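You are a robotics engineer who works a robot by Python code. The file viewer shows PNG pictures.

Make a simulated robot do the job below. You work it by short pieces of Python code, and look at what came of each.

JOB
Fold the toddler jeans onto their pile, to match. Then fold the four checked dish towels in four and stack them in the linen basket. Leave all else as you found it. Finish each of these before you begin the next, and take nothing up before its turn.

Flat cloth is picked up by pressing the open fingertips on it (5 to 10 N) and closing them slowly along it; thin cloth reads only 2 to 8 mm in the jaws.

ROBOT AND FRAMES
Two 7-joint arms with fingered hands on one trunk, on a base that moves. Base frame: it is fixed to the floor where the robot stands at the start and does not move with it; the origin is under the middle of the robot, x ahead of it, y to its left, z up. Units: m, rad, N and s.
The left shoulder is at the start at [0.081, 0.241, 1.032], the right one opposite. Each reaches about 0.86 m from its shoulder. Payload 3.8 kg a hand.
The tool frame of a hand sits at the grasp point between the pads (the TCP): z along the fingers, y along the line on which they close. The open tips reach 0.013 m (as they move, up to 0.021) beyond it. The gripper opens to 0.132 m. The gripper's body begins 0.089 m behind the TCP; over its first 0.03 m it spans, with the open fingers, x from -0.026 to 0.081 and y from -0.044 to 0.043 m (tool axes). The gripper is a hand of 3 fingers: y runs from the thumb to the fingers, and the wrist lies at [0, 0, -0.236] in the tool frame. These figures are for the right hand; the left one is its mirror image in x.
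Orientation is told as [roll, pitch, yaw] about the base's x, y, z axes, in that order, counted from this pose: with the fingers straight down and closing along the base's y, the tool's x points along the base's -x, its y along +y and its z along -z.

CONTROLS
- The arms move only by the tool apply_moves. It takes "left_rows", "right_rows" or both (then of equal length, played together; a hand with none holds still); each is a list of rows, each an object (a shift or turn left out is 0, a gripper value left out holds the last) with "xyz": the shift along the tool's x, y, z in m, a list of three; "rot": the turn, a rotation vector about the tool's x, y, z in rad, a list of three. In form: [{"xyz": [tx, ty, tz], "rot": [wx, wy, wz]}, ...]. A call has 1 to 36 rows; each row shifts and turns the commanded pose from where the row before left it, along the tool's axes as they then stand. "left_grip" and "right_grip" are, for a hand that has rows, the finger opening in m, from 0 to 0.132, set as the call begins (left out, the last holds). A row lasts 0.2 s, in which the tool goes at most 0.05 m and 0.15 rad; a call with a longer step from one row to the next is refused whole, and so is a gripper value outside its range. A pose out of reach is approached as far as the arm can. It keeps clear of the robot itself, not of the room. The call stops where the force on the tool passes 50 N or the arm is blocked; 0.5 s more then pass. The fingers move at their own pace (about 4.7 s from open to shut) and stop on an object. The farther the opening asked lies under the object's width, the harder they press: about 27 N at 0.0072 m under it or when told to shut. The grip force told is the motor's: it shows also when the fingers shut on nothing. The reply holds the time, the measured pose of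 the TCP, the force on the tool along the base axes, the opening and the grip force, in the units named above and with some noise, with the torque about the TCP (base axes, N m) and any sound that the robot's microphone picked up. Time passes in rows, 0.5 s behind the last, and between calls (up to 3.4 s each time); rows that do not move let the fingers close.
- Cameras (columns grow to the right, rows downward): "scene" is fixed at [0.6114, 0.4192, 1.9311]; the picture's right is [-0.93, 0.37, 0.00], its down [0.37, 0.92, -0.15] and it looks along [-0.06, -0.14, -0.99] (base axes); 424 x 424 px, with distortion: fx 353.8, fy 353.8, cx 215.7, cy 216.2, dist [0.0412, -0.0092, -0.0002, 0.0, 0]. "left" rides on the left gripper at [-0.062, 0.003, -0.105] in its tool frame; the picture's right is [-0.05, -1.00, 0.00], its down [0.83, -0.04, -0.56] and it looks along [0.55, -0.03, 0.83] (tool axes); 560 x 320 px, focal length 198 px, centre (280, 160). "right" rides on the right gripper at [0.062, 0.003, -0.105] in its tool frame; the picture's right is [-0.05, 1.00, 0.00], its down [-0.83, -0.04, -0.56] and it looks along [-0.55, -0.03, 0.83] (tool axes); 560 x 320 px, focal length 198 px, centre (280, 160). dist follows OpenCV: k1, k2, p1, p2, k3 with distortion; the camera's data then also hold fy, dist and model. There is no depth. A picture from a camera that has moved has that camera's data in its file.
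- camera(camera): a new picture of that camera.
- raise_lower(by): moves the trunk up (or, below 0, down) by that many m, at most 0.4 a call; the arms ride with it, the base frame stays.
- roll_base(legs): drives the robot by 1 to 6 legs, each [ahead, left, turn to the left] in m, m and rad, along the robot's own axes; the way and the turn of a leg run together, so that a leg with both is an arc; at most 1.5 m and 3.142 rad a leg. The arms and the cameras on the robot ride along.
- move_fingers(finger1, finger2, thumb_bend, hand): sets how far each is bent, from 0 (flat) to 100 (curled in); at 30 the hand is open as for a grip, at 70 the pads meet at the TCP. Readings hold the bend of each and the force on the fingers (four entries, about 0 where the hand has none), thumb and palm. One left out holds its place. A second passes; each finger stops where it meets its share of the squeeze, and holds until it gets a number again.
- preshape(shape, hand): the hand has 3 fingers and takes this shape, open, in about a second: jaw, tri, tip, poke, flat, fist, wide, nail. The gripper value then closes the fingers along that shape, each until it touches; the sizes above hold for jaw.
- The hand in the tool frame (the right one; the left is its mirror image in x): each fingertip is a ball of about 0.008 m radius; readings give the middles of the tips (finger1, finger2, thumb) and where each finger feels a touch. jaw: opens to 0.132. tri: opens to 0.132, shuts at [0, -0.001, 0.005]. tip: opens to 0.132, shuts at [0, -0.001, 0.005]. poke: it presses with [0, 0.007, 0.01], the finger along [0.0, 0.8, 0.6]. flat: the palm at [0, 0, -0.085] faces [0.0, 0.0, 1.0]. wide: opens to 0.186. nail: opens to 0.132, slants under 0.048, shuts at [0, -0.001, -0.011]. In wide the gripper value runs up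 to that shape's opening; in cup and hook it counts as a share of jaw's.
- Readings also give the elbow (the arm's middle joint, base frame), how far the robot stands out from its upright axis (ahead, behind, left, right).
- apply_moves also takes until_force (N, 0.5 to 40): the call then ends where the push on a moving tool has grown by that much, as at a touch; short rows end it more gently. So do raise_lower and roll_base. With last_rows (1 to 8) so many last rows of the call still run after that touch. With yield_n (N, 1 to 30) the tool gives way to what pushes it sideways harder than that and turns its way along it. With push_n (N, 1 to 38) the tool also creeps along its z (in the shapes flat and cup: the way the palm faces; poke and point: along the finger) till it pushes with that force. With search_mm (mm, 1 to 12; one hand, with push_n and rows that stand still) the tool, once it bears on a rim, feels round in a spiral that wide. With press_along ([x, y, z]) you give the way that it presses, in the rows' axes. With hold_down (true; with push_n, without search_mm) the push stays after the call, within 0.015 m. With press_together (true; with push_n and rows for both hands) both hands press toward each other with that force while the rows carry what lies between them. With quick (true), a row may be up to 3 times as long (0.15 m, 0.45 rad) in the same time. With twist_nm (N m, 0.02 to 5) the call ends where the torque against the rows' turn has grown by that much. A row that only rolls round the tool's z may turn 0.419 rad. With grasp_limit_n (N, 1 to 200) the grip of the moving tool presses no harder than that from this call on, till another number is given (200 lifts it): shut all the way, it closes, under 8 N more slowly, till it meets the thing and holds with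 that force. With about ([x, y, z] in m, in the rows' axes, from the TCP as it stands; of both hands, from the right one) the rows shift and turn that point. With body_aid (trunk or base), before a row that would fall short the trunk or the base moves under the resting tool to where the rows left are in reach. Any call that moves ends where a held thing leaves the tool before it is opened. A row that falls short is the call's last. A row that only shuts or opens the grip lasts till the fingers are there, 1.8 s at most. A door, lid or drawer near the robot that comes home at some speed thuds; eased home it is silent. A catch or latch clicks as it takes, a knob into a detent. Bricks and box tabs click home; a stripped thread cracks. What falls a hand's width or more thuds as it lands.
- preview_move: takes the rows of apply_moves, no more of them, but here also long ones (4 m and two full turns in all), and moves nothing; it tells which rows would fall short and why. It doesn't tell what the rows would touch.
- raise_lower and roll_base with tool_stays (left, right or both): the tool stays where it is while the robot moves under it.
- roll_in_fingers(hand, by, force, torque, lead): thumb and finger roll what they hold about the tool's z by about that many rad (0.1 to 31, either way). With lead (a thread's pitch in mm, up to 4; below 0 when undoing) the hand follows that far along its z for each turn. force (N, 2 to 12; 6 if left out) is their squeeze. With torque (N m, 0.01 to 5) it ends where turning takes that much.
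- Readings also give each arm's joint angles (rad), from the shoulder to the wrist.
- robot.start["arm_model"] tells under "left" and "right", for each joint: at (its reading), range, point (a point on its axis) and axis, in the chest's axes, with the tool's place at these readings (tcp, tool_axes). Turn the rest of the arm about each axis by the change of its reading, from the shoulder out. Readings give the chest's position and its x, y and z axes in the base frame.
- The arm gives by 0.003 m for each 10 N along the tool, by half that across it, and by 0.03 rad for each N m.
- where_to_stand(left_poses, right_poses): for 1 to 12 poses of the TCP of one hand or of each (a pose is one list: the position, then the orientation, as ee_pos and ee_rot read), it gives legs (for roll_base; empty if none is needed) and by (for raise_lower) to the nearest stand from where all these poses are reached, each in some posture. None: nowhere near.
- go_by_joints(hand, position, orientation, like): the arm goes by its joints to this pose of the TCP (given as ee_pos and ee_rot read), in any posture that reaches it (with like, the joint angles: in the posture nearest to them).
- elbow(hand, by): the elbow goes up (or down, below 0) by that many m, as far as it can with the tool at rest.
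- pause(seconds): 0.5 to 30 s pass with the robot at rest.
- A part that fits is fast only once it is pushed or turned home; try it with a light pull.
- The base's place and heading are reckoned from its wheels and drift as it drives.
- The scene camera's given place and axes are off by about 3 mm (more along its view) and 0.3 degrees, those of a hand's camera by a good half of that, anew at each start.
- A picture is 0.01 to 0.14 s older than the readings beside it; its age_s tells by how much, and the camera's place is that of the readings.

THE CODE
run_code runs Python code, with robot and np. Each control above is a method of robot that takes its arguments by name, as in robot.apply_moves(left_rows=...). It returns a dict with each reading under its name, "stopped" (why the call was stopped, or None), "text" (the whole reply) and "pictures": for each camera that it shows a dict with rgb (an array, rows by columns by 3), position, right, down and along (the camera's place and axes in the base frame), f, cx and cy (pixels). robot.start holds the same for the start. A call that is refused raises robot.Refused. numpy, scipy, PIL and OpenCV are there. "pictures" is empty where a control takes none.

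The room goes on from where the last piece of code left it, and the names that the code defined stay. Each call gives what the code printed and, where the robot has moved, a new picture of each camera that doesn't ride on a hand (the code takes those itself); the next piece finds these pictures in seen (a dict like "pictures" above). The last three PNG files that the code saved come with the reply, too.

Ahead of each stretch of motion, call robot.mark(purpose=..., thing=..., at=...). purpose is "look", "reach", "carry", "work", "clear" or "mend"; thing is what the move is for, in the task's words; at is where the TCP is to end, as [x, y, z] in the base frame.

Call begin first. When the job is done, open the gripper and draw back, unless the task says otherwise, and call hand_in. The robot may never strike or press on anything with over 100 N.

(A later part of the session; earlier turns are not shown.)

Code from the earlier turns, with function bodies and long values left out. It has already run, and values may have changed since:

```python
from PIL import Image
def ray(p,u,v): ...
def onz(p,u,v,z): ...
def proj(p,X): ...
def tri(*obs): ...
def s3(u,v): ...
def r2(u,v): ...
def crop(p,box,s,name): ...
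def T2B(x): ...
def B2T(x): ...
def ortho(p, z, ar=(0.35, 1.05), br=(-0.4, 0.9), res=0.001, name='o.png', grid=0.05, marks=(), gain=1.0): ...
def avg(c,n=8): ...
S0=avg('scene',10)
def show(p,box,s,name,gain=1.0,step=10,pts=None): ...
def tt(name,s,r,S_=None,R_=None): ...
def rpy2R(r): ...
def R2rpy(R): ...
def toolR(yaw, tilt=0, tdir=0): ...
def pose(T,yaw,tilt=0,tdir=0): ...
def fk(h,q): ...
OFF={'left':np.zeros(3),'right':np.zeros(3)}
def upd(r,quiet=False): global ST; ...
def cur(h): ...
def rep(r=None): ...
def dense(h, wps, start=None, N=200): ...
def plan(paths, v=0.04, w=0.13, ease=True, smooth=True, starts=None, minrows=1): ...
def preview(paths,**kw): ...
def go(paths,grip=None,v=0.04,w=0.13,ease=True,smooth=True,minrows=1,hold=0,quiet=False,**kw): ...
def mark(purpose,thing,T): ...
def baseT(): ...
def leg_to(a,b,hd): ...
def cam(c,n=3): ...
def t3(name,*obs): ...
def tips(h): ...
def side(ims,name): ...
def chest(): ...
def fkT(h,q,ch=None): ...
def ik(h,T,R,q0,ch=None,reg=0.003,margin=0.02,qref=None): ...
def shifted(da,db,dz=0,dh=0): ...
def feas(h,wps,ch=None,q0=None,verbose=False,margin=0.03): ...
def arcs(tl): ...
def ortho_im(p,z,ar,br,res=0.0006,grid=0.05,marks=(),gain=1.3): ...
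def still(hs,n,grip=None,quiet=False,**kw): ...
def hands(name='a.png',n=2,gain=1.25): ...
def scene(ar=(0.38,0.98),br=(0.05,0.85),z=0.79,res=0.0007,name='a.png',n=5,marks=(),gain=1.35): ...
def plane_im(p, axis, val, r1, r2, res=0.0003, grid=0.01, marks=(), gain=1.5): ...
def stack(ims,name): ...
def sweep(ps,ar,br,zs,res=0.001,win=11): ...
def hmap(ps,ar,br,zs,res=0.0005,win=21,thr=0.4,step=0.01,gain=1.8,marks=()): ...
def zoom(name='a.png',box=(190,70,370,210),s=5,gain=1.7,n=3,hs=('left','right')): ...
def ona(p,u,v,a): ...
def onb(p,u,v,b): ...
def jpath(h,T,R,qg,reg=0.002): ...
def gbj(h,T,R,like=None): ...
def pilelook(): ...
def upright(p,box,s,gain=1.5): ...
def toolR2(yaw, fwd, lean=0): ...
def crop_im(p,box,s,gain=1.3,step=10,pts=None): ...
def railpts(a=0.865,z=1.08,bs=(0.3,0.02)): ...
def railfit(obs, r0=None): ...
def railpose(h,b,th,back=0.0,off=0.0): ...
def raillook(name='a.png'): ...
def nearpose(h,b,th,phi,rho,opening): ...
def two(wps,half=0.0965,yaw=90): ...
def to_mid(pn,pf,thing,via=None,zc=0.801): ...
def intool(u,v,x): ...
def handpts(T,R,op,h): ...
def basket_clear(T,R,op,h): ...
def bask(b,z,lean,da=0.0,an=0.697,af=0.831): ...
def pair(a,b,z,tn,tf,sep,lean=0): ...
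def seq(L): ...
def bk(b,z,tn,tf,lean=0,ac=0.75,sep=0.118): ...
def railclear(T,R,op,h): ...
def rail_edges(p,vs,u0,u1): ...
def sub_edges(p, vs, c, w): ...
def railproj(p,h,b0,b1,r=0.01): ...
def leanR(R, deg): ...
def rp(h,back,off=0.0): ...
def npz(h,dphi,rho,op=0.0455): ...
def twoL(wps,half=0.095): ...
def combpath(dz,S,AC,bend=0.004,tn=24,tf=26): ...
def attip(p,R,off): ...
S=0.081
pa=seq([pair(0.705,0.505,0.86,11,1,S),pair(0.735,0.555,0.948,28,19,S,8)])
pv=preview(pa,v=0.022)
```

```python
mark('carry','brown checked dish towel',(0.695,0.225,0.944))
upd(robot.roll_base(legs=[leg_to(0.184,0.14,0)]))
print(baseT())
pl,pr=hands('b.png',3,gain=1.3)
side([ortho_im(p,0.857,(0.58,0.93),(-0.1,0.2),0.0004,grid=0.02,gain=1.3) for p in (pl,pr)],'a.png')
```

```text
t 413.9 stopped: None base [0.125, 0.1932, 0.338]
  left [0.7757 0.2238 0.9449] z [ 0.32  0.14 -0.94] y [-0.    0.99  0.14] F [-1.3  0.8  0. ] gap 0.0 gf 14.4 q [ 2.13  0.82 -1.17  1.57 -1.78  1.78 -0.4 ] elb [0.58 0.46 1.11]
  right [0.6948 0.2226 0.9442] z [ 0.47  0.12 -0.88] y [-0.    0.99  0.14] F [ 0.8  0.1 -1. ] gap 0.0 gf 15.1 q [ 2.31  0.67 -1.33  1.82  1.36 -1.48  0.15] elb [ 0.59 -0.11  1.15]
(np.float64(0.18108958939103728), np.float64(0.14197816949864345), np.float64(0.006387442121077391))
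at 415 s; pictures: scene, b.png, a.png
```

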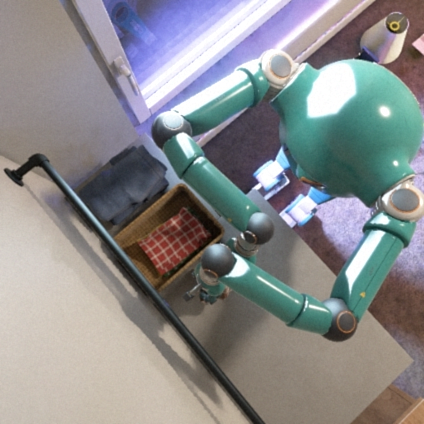

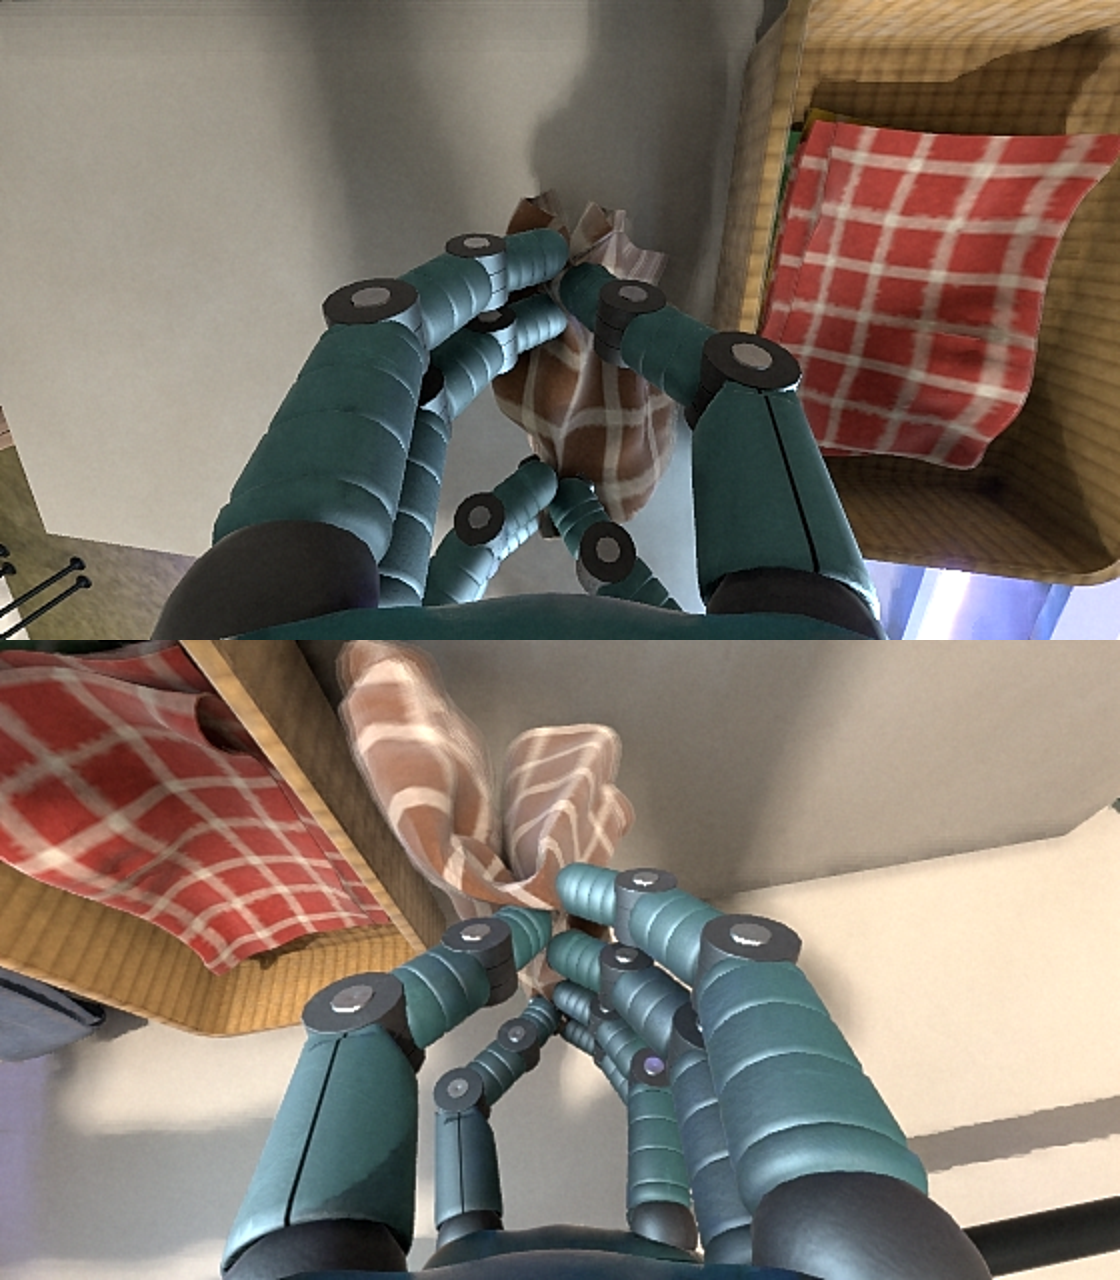

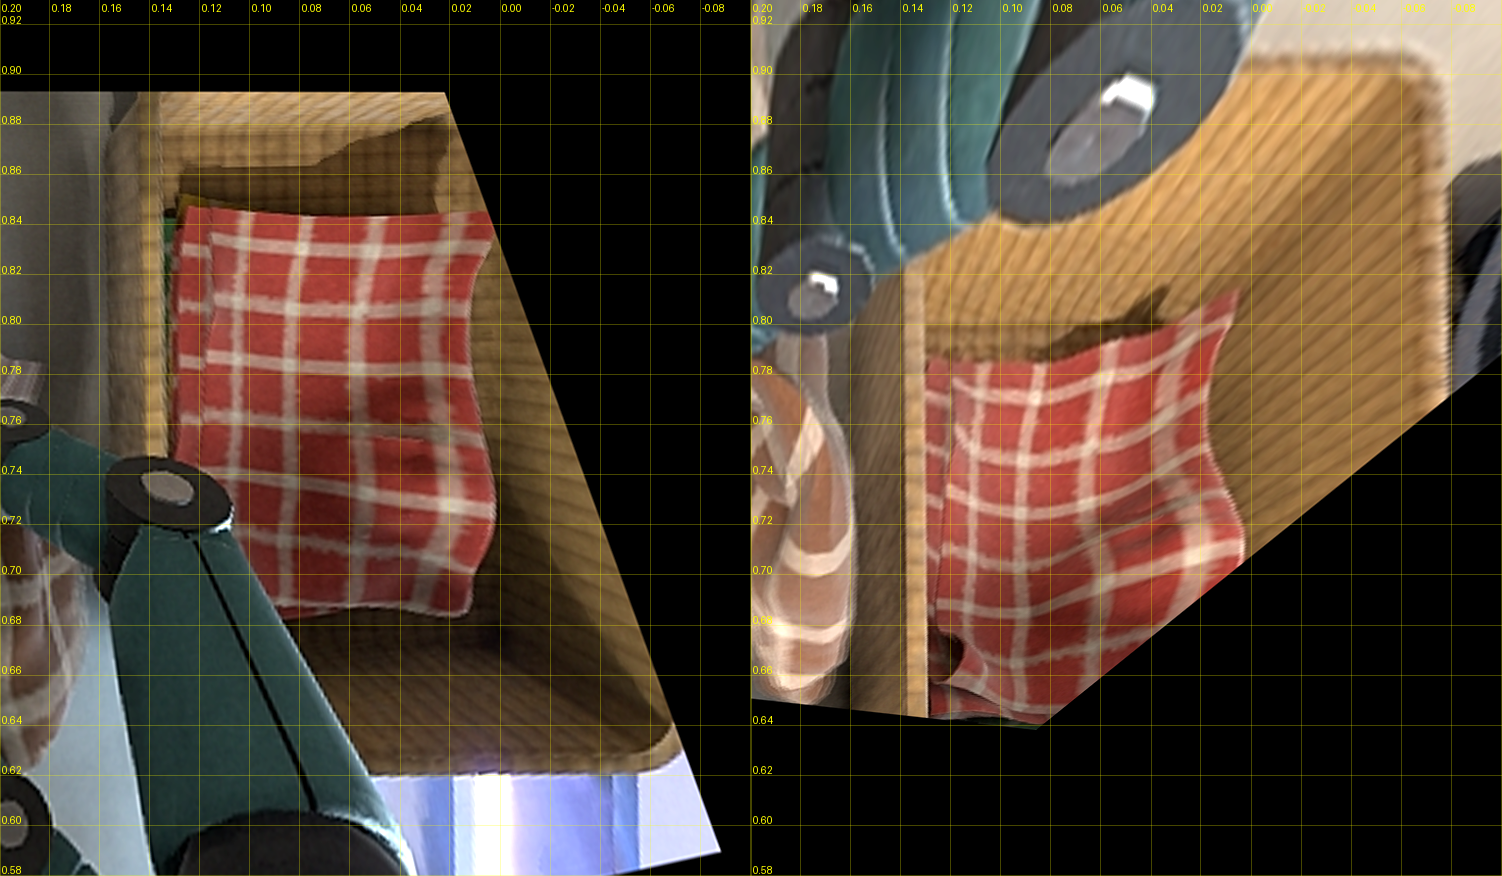

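```python
OFF['left']=OFF['left']+np.array([0,-0.009,0]);OFF['right']=OFF['right']+np.array([0,-0.006,0])
AC=0.748;tn,tf=18,12
L=[bk(0.205,0.925,tn,tf,15,AC-0.003,S),bk(0.172,0.892,tn,tf,20,AC,S),bk(0.13,0.883,tn,tf,20,AC,S),bk(0.10,0.879,tn,tf,20,AC,S),bk(0.07,0.866,tn,tf,18,AC,S),bk(0.03,0.859,tn,tf,12,AC,S),bk(0.0,0.859,tn,tf,6,AC,S)]
print([min(float(basket_clear(*x[h],0.0,h)) for h in ('left','right')) for x in L],[railclear(*x['left'],0,'left') for x in L])
pa=seq(L);pv=preview(pa,v=0.012)
if 'every row' in pv['text']:
    mark('carry','brown checked dish towel',(AC-S/2,0.0,0.859))
    go(pa,v=0.012)
    pl,pr=hands('b.png',3,gain=1.5);scene(ar=(0.55,0.95),br=(-0.15,0.3),res=0.0005,name='a.png',gain=1.5)
```

```text
[0.0755, 0.0288, 0.0107, 0.0118, 0.0279, 0.0418, 0.0262] [0.024, 0.053, 0.061, 0.065, 0.065, 0.065, 0.065]
23 rows: every row is in reach
left fingertips at the last pose, as now bent (base frame): [[0.757, 0.273, 0.858], [0.735, 0.265, 0.851], [0.75, 0.256, 0.854]]
right fingertips at the last pose, as now bent (base frame): [[0.66, 0.236, 0.85], [0.683, 0.24, 0.857], [0.676, 0.222, 0.853]]
t 420.9 stopped: None base [0.124, 0.1967, 0.333]
  left [0.7886 0.0011 0.8593] z [ 0.21  0.1  -0.97] y [-0.    0.99  0.1 ] F [-0.3  0.5 -0.1] gap 0.0 gf 15.0 q [ 2.26  0.05 -1.35  0.56 -1.7   1.57 -0.59] elb [0.55 0.22 1.08]
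  right [0.7074 0.0008 0.8585] z [ 0.31  0.1  -0.95] y [-0.    0.99  0.11] F [ 0.1  0.3 -0.3] gap 0.0 gf 15.4 q [ 1.97  1.25 -1.3   2.07  1.42 -1.33 -0.25] elb [ 0.52 -0.3   1.09]
at 421 s; pictures: scene, b.png, a.png
```

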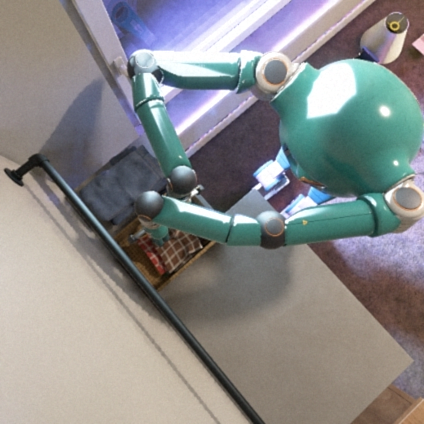

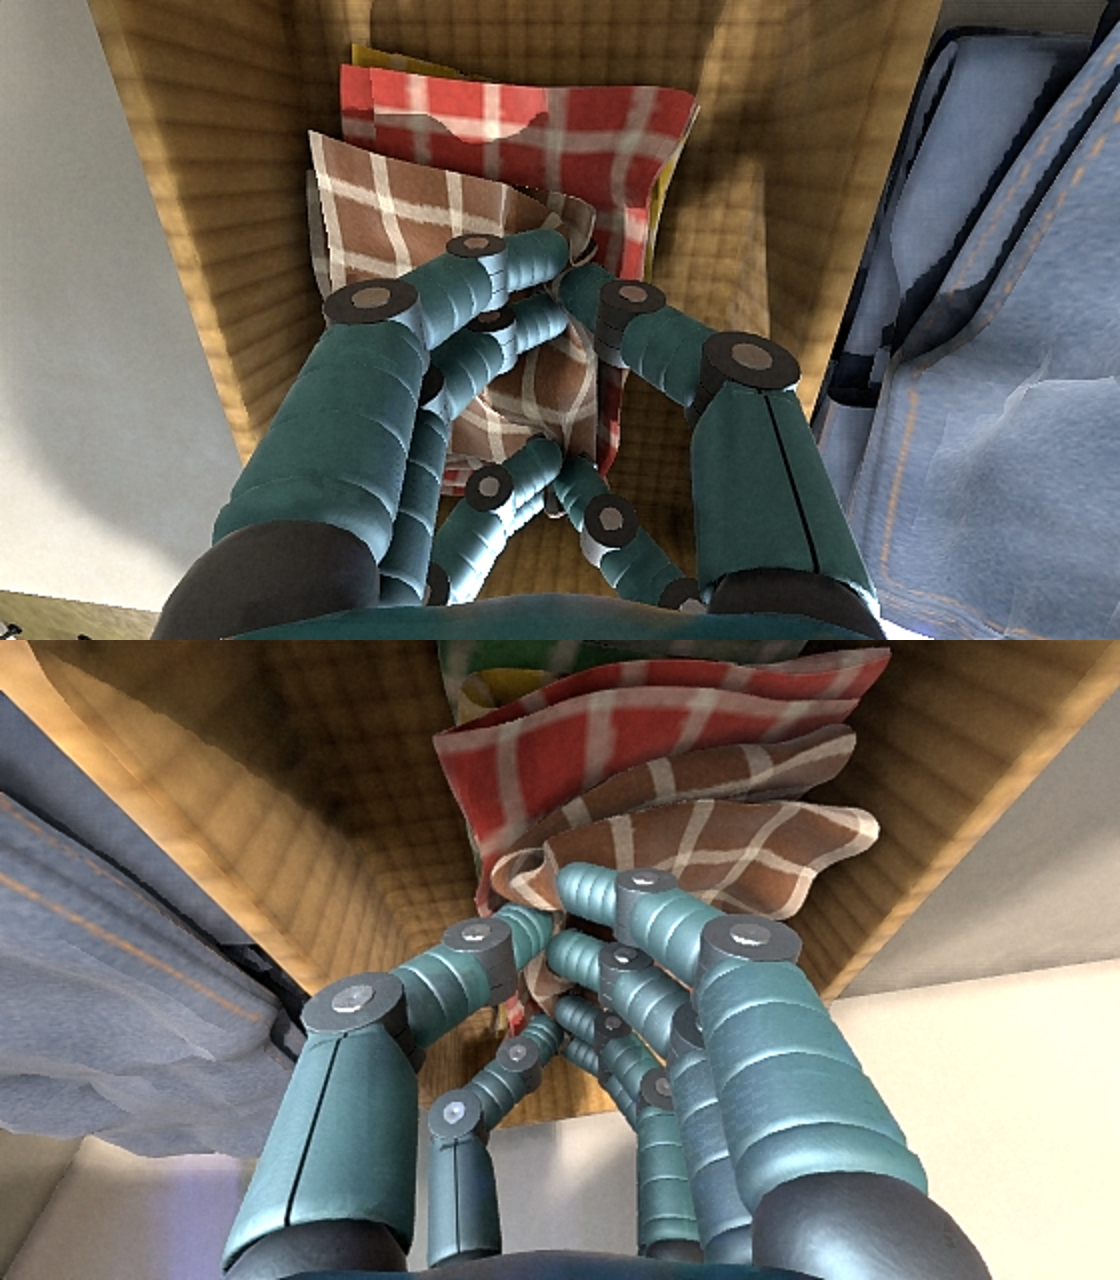

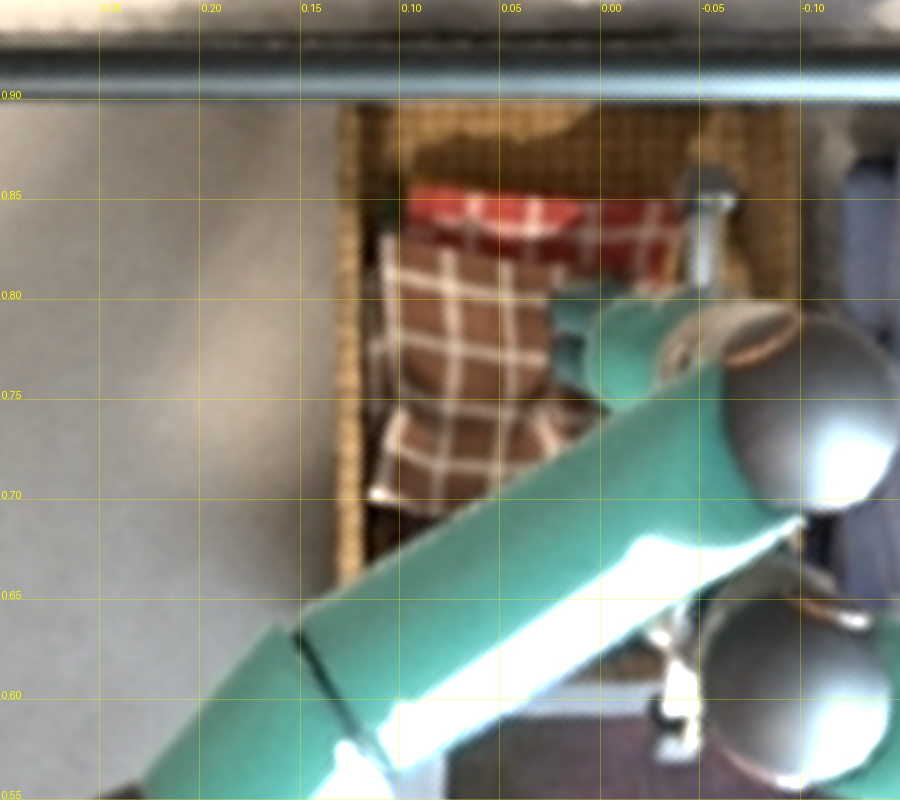

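```python
mark('clear','brown checked dish towel',(0.68,0.035,0.935))
go(seq([bk(-0.005,0.853,tn,tf,3,AC,S)]),v=0.006,quiet=True)
go(seq([bk(-0.016,0.852,tn,tf,-4,AC,S)]),v=0.003,w=0.04,grip={'left':0.026,'right':0.026},minrows=6,ease=False,quiet=True)
go(seq([bk(-0.012,0.895,19,14,-4,AC,S+0.004),bk(0.035,0.935,22,20,-2,0.73,0.12)]),v=0.025)
pl,pr=hands('b.png',4,gain=1.4)
side([ortho_im(p,0.835,(0.62,0.9),(-0.07,0.125),0.0004,grid=0.02,gain=1.5) for p in (pl,pr)],'a.png')
```

```text
t 426.3 stopped: None base [0.124, 0.1967, 0.333]
  left [0.7905 0.0346 0.9348] z [ 0.34 -0.03 -0.94] y [ 0.01  1.   -0.03] F [ 0.2  0.3 -0.4] gap 0.0278 gf 0.0 q [ 2.29  0.4  -1.3   1.11 -1.72  1.53 -0.36] elb [0.59 0.32 1.12]
  right [0.6691 0.0351 0.935 ] z [ 0.38 -0.04 -0.92] y [-0.    1.   -0.04] F [-0.1 -0.2 -0.4] gap 0.0268 gf 0.1 q [ 2.2   1.12 -1.27  2.14  1.5  -1.61 -0.06] elb [ 0.54 -0.25  1.14]
at 426 s; pictures: scene, b.png, a.png
```

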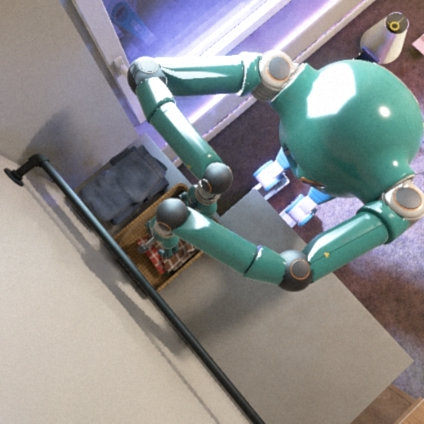

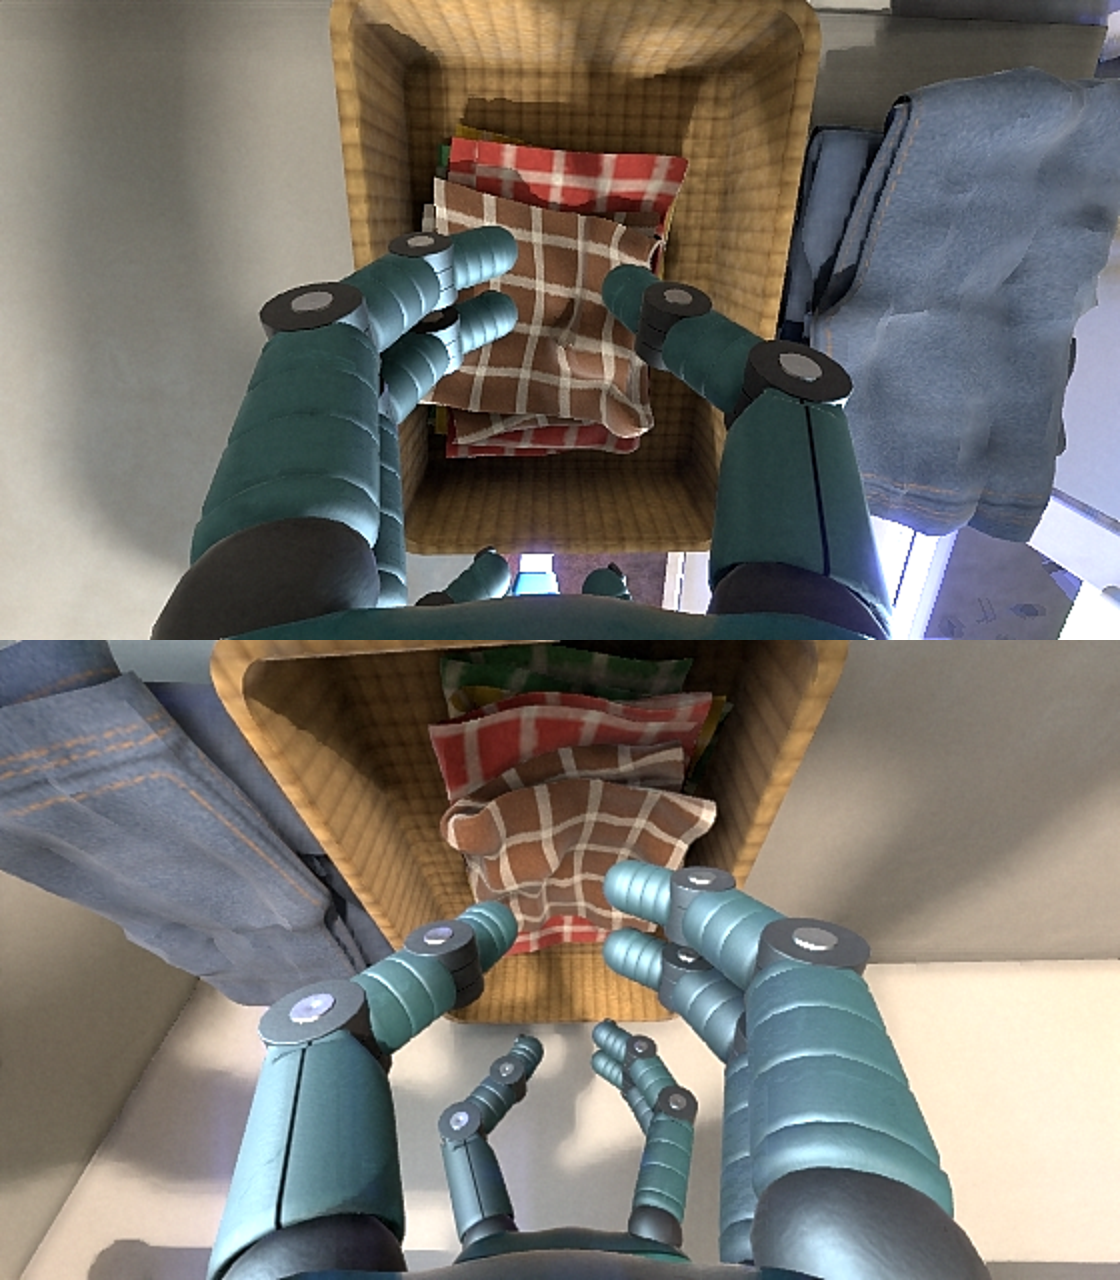

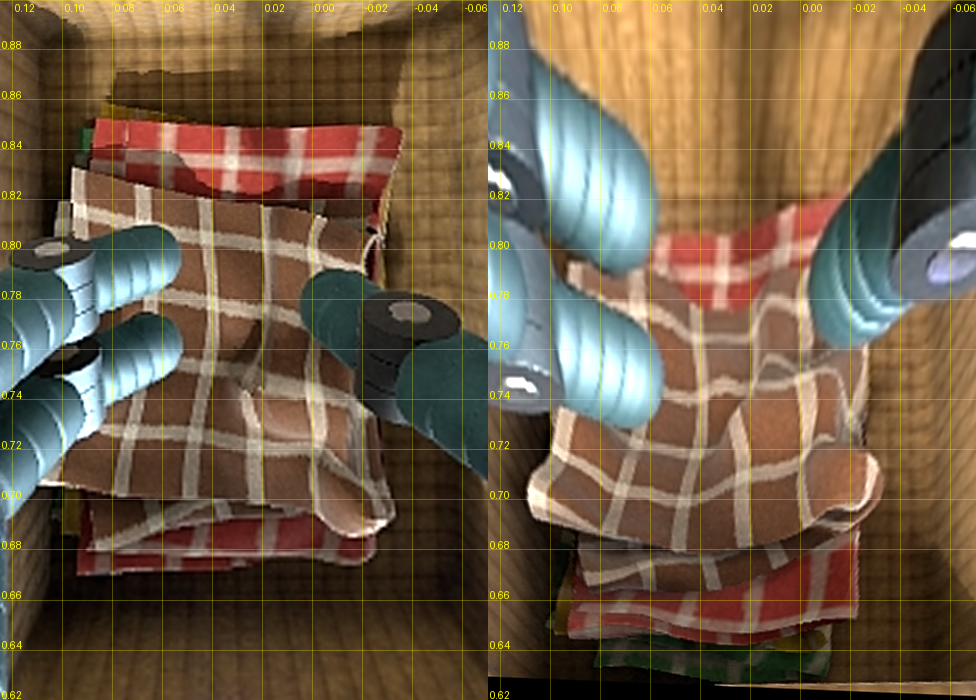

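```python
pa={'left':[((0.74,0.16,0.965),toolR2(0,14)),((0.60,0.43,0.97),toolR2(0,0))],'right':[((0.60,0.035,0.965),toolR2(0,16)),((0.52,0.03,0.98),toolR2(10,5))]}
pv=preview(pa,v=0.04);e,q=feas('right',pa['right'],verbose=True)
if 'every row' in pv['text'] and fkT('right',q)[2][3][1]>-0.36:
    mark('clear','stack of dish towels in the linen basket',(0.52,0.03,0.98))
    go(pa,v=0.04,grip={'left':0.07,'right':0.07})
    pl,pr=cam('left',6),cam('right',4);ps=avg('scene',12)
    stack([ortho_im(S0,0.82,(0.55,0.95),(-0.35,0.45),0.0006,grid=0.05,gain=1.3),ortho_im(ps,0.82,(0.55,0.95),(-0.35,0.45),0.0006,grid=0.05,gain=1.3)],'a.png')
    crop_im(pl,(170,215,390,305),7,1.2).save('b.png')
    side([Image.fromarray(np.clip(p['rgb'],0,255).astype(np.uint8)).resize((848,848),Image.BICUBIC) for p in (S0,ps)],'c.png')
```

```text
13 rows: every row is in reach
left fingertips at the last pose, as now bent (base frame): [[0.432, 0.631, 0.964], [0.409, 0.623, 0.964], [0.435, 0.586, 0.965]]
right fingertips at the last pose, as now bent (base frame): [[0.464, 0.212, 0.973], [0.485, 0.224, 0.975], [0.496, 0.179, 0.976]]
    [0.6   0.035 0.965] [ 2.28  1.17 -1.18  2.25  1.75 -1.65  0.04] 0.0 [ 0.53 -0.26  1.16]
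    [0.52 0.03 0.98] [ 2.32  1.19 -1.09  2.32  2.05 -1.68 -0.04] 0.0 [ 0.52 -0.26  1.17]
t 429.4 stopped: None base [0.1239, 0.1966, 0.333]
  left [0.5985 0.4288 0.9689] z [ 0.   -0.01 -1.  ] y [-0.    1.   -0.01] F [0.4 0.6 0. ] gap 0.0693 gf 0.1 q [ 2.02  1.66 -1.05  2.08 -1.18  1.76 -0.6 ] elb [0.41 0.66 1.13]
  right [0.5196 0.0299 0.9797] z [ 0.09 -0.   -1.  ] y [-0.17  0.99 -0.02] F [ 0.2  0.  -0.2] gap 0.0689 gf 0.1 q [ 2.3   1.19 -1.08  2.33  2.04 -1.68 -0.02] elb [ 0.52 -0.26  1.17]
at 429 s; pictures: scene, a.png, b.png, c.png
```

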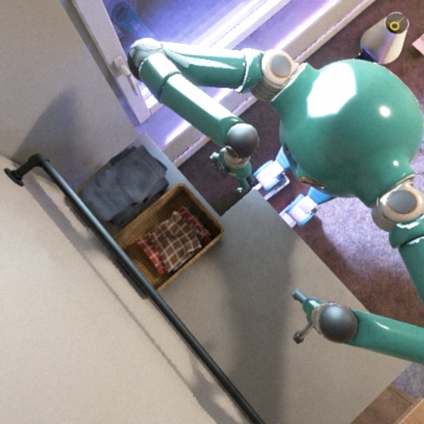

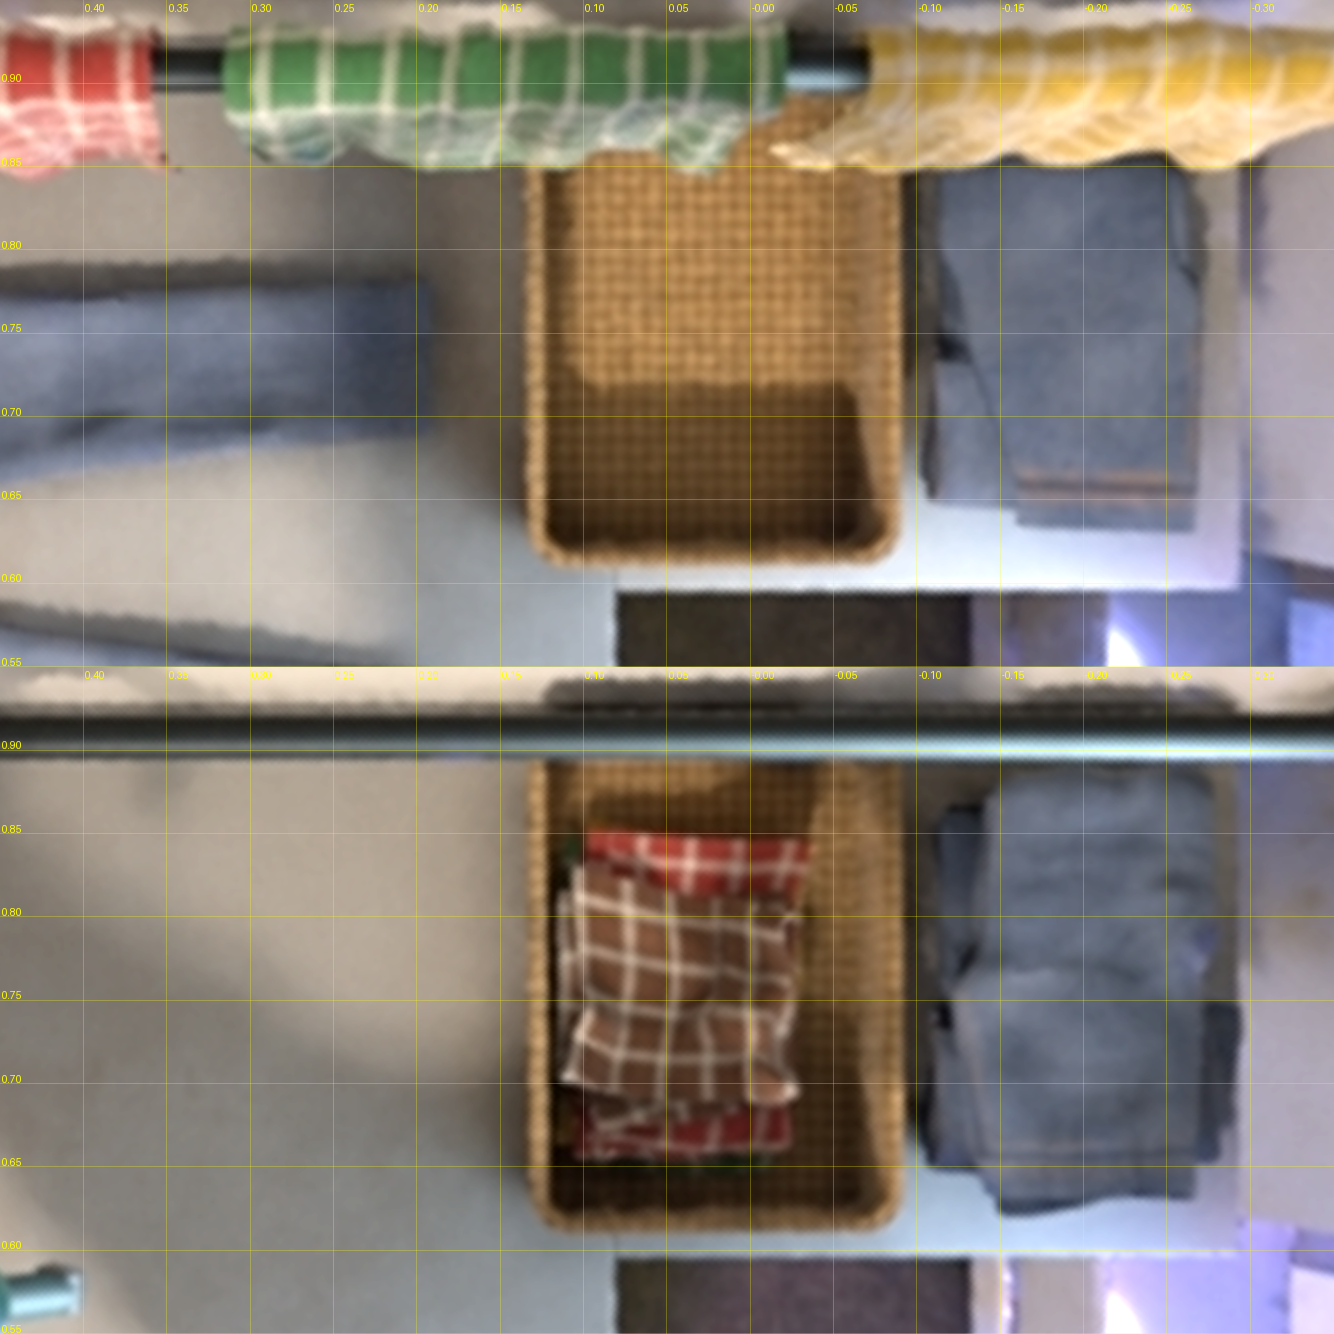

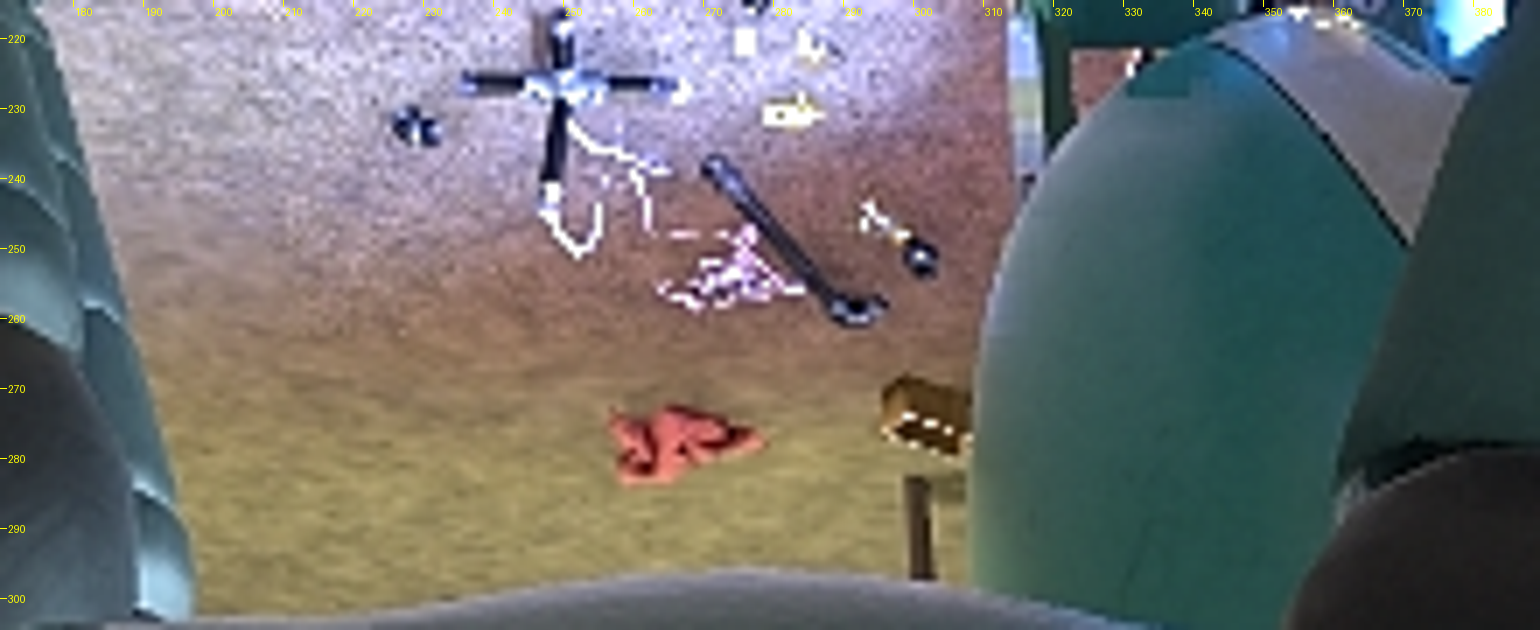

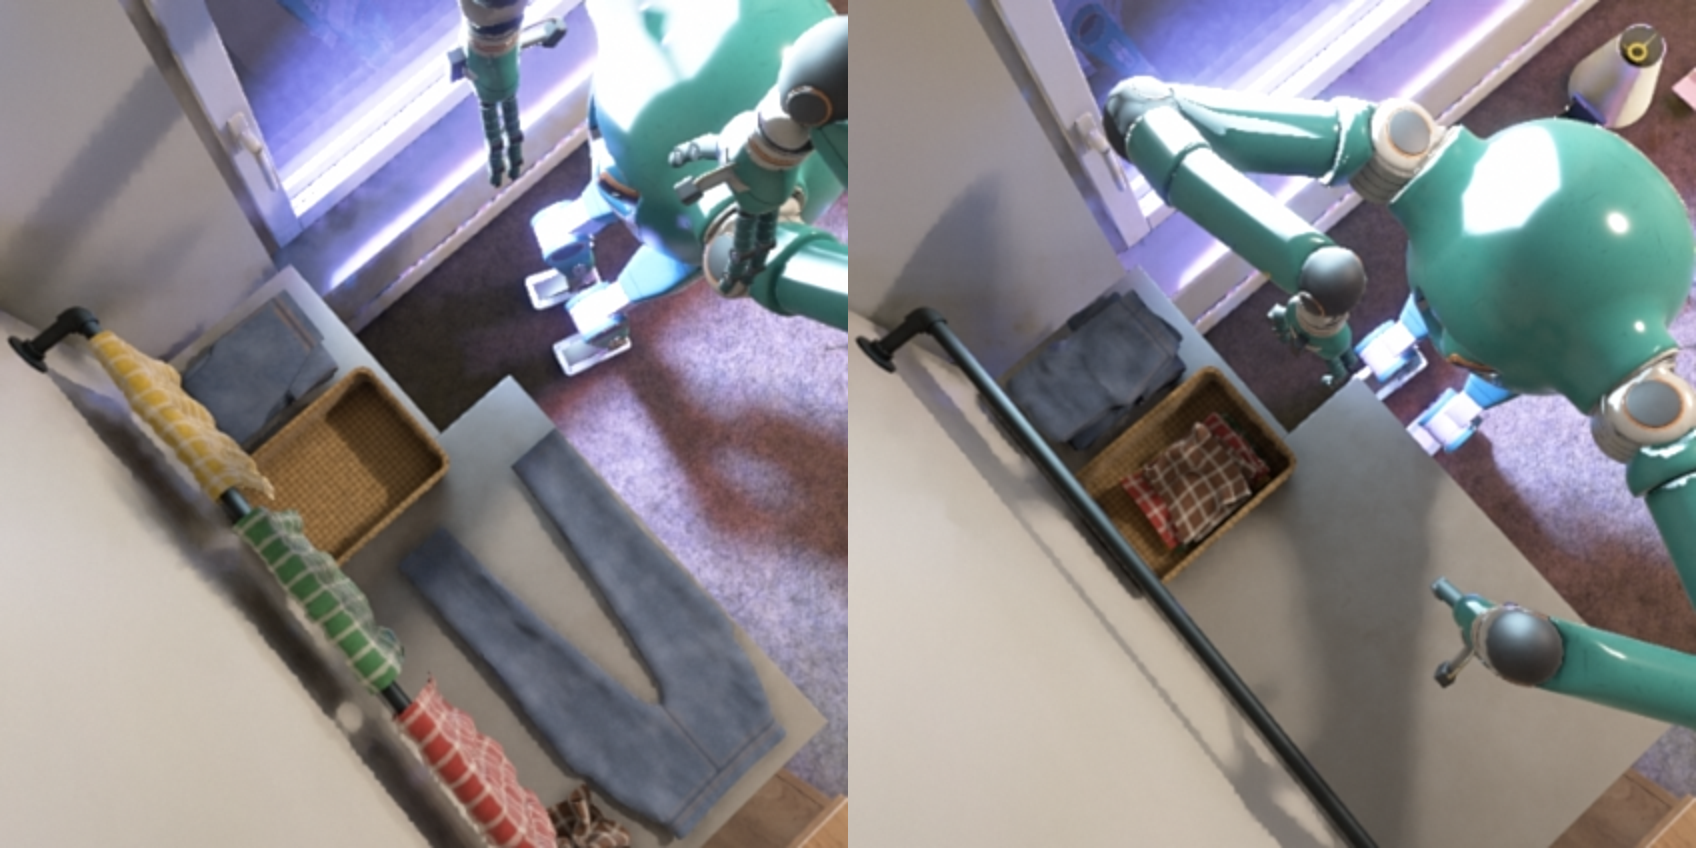

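Request:
hand_in()

```text
Handed in.
```

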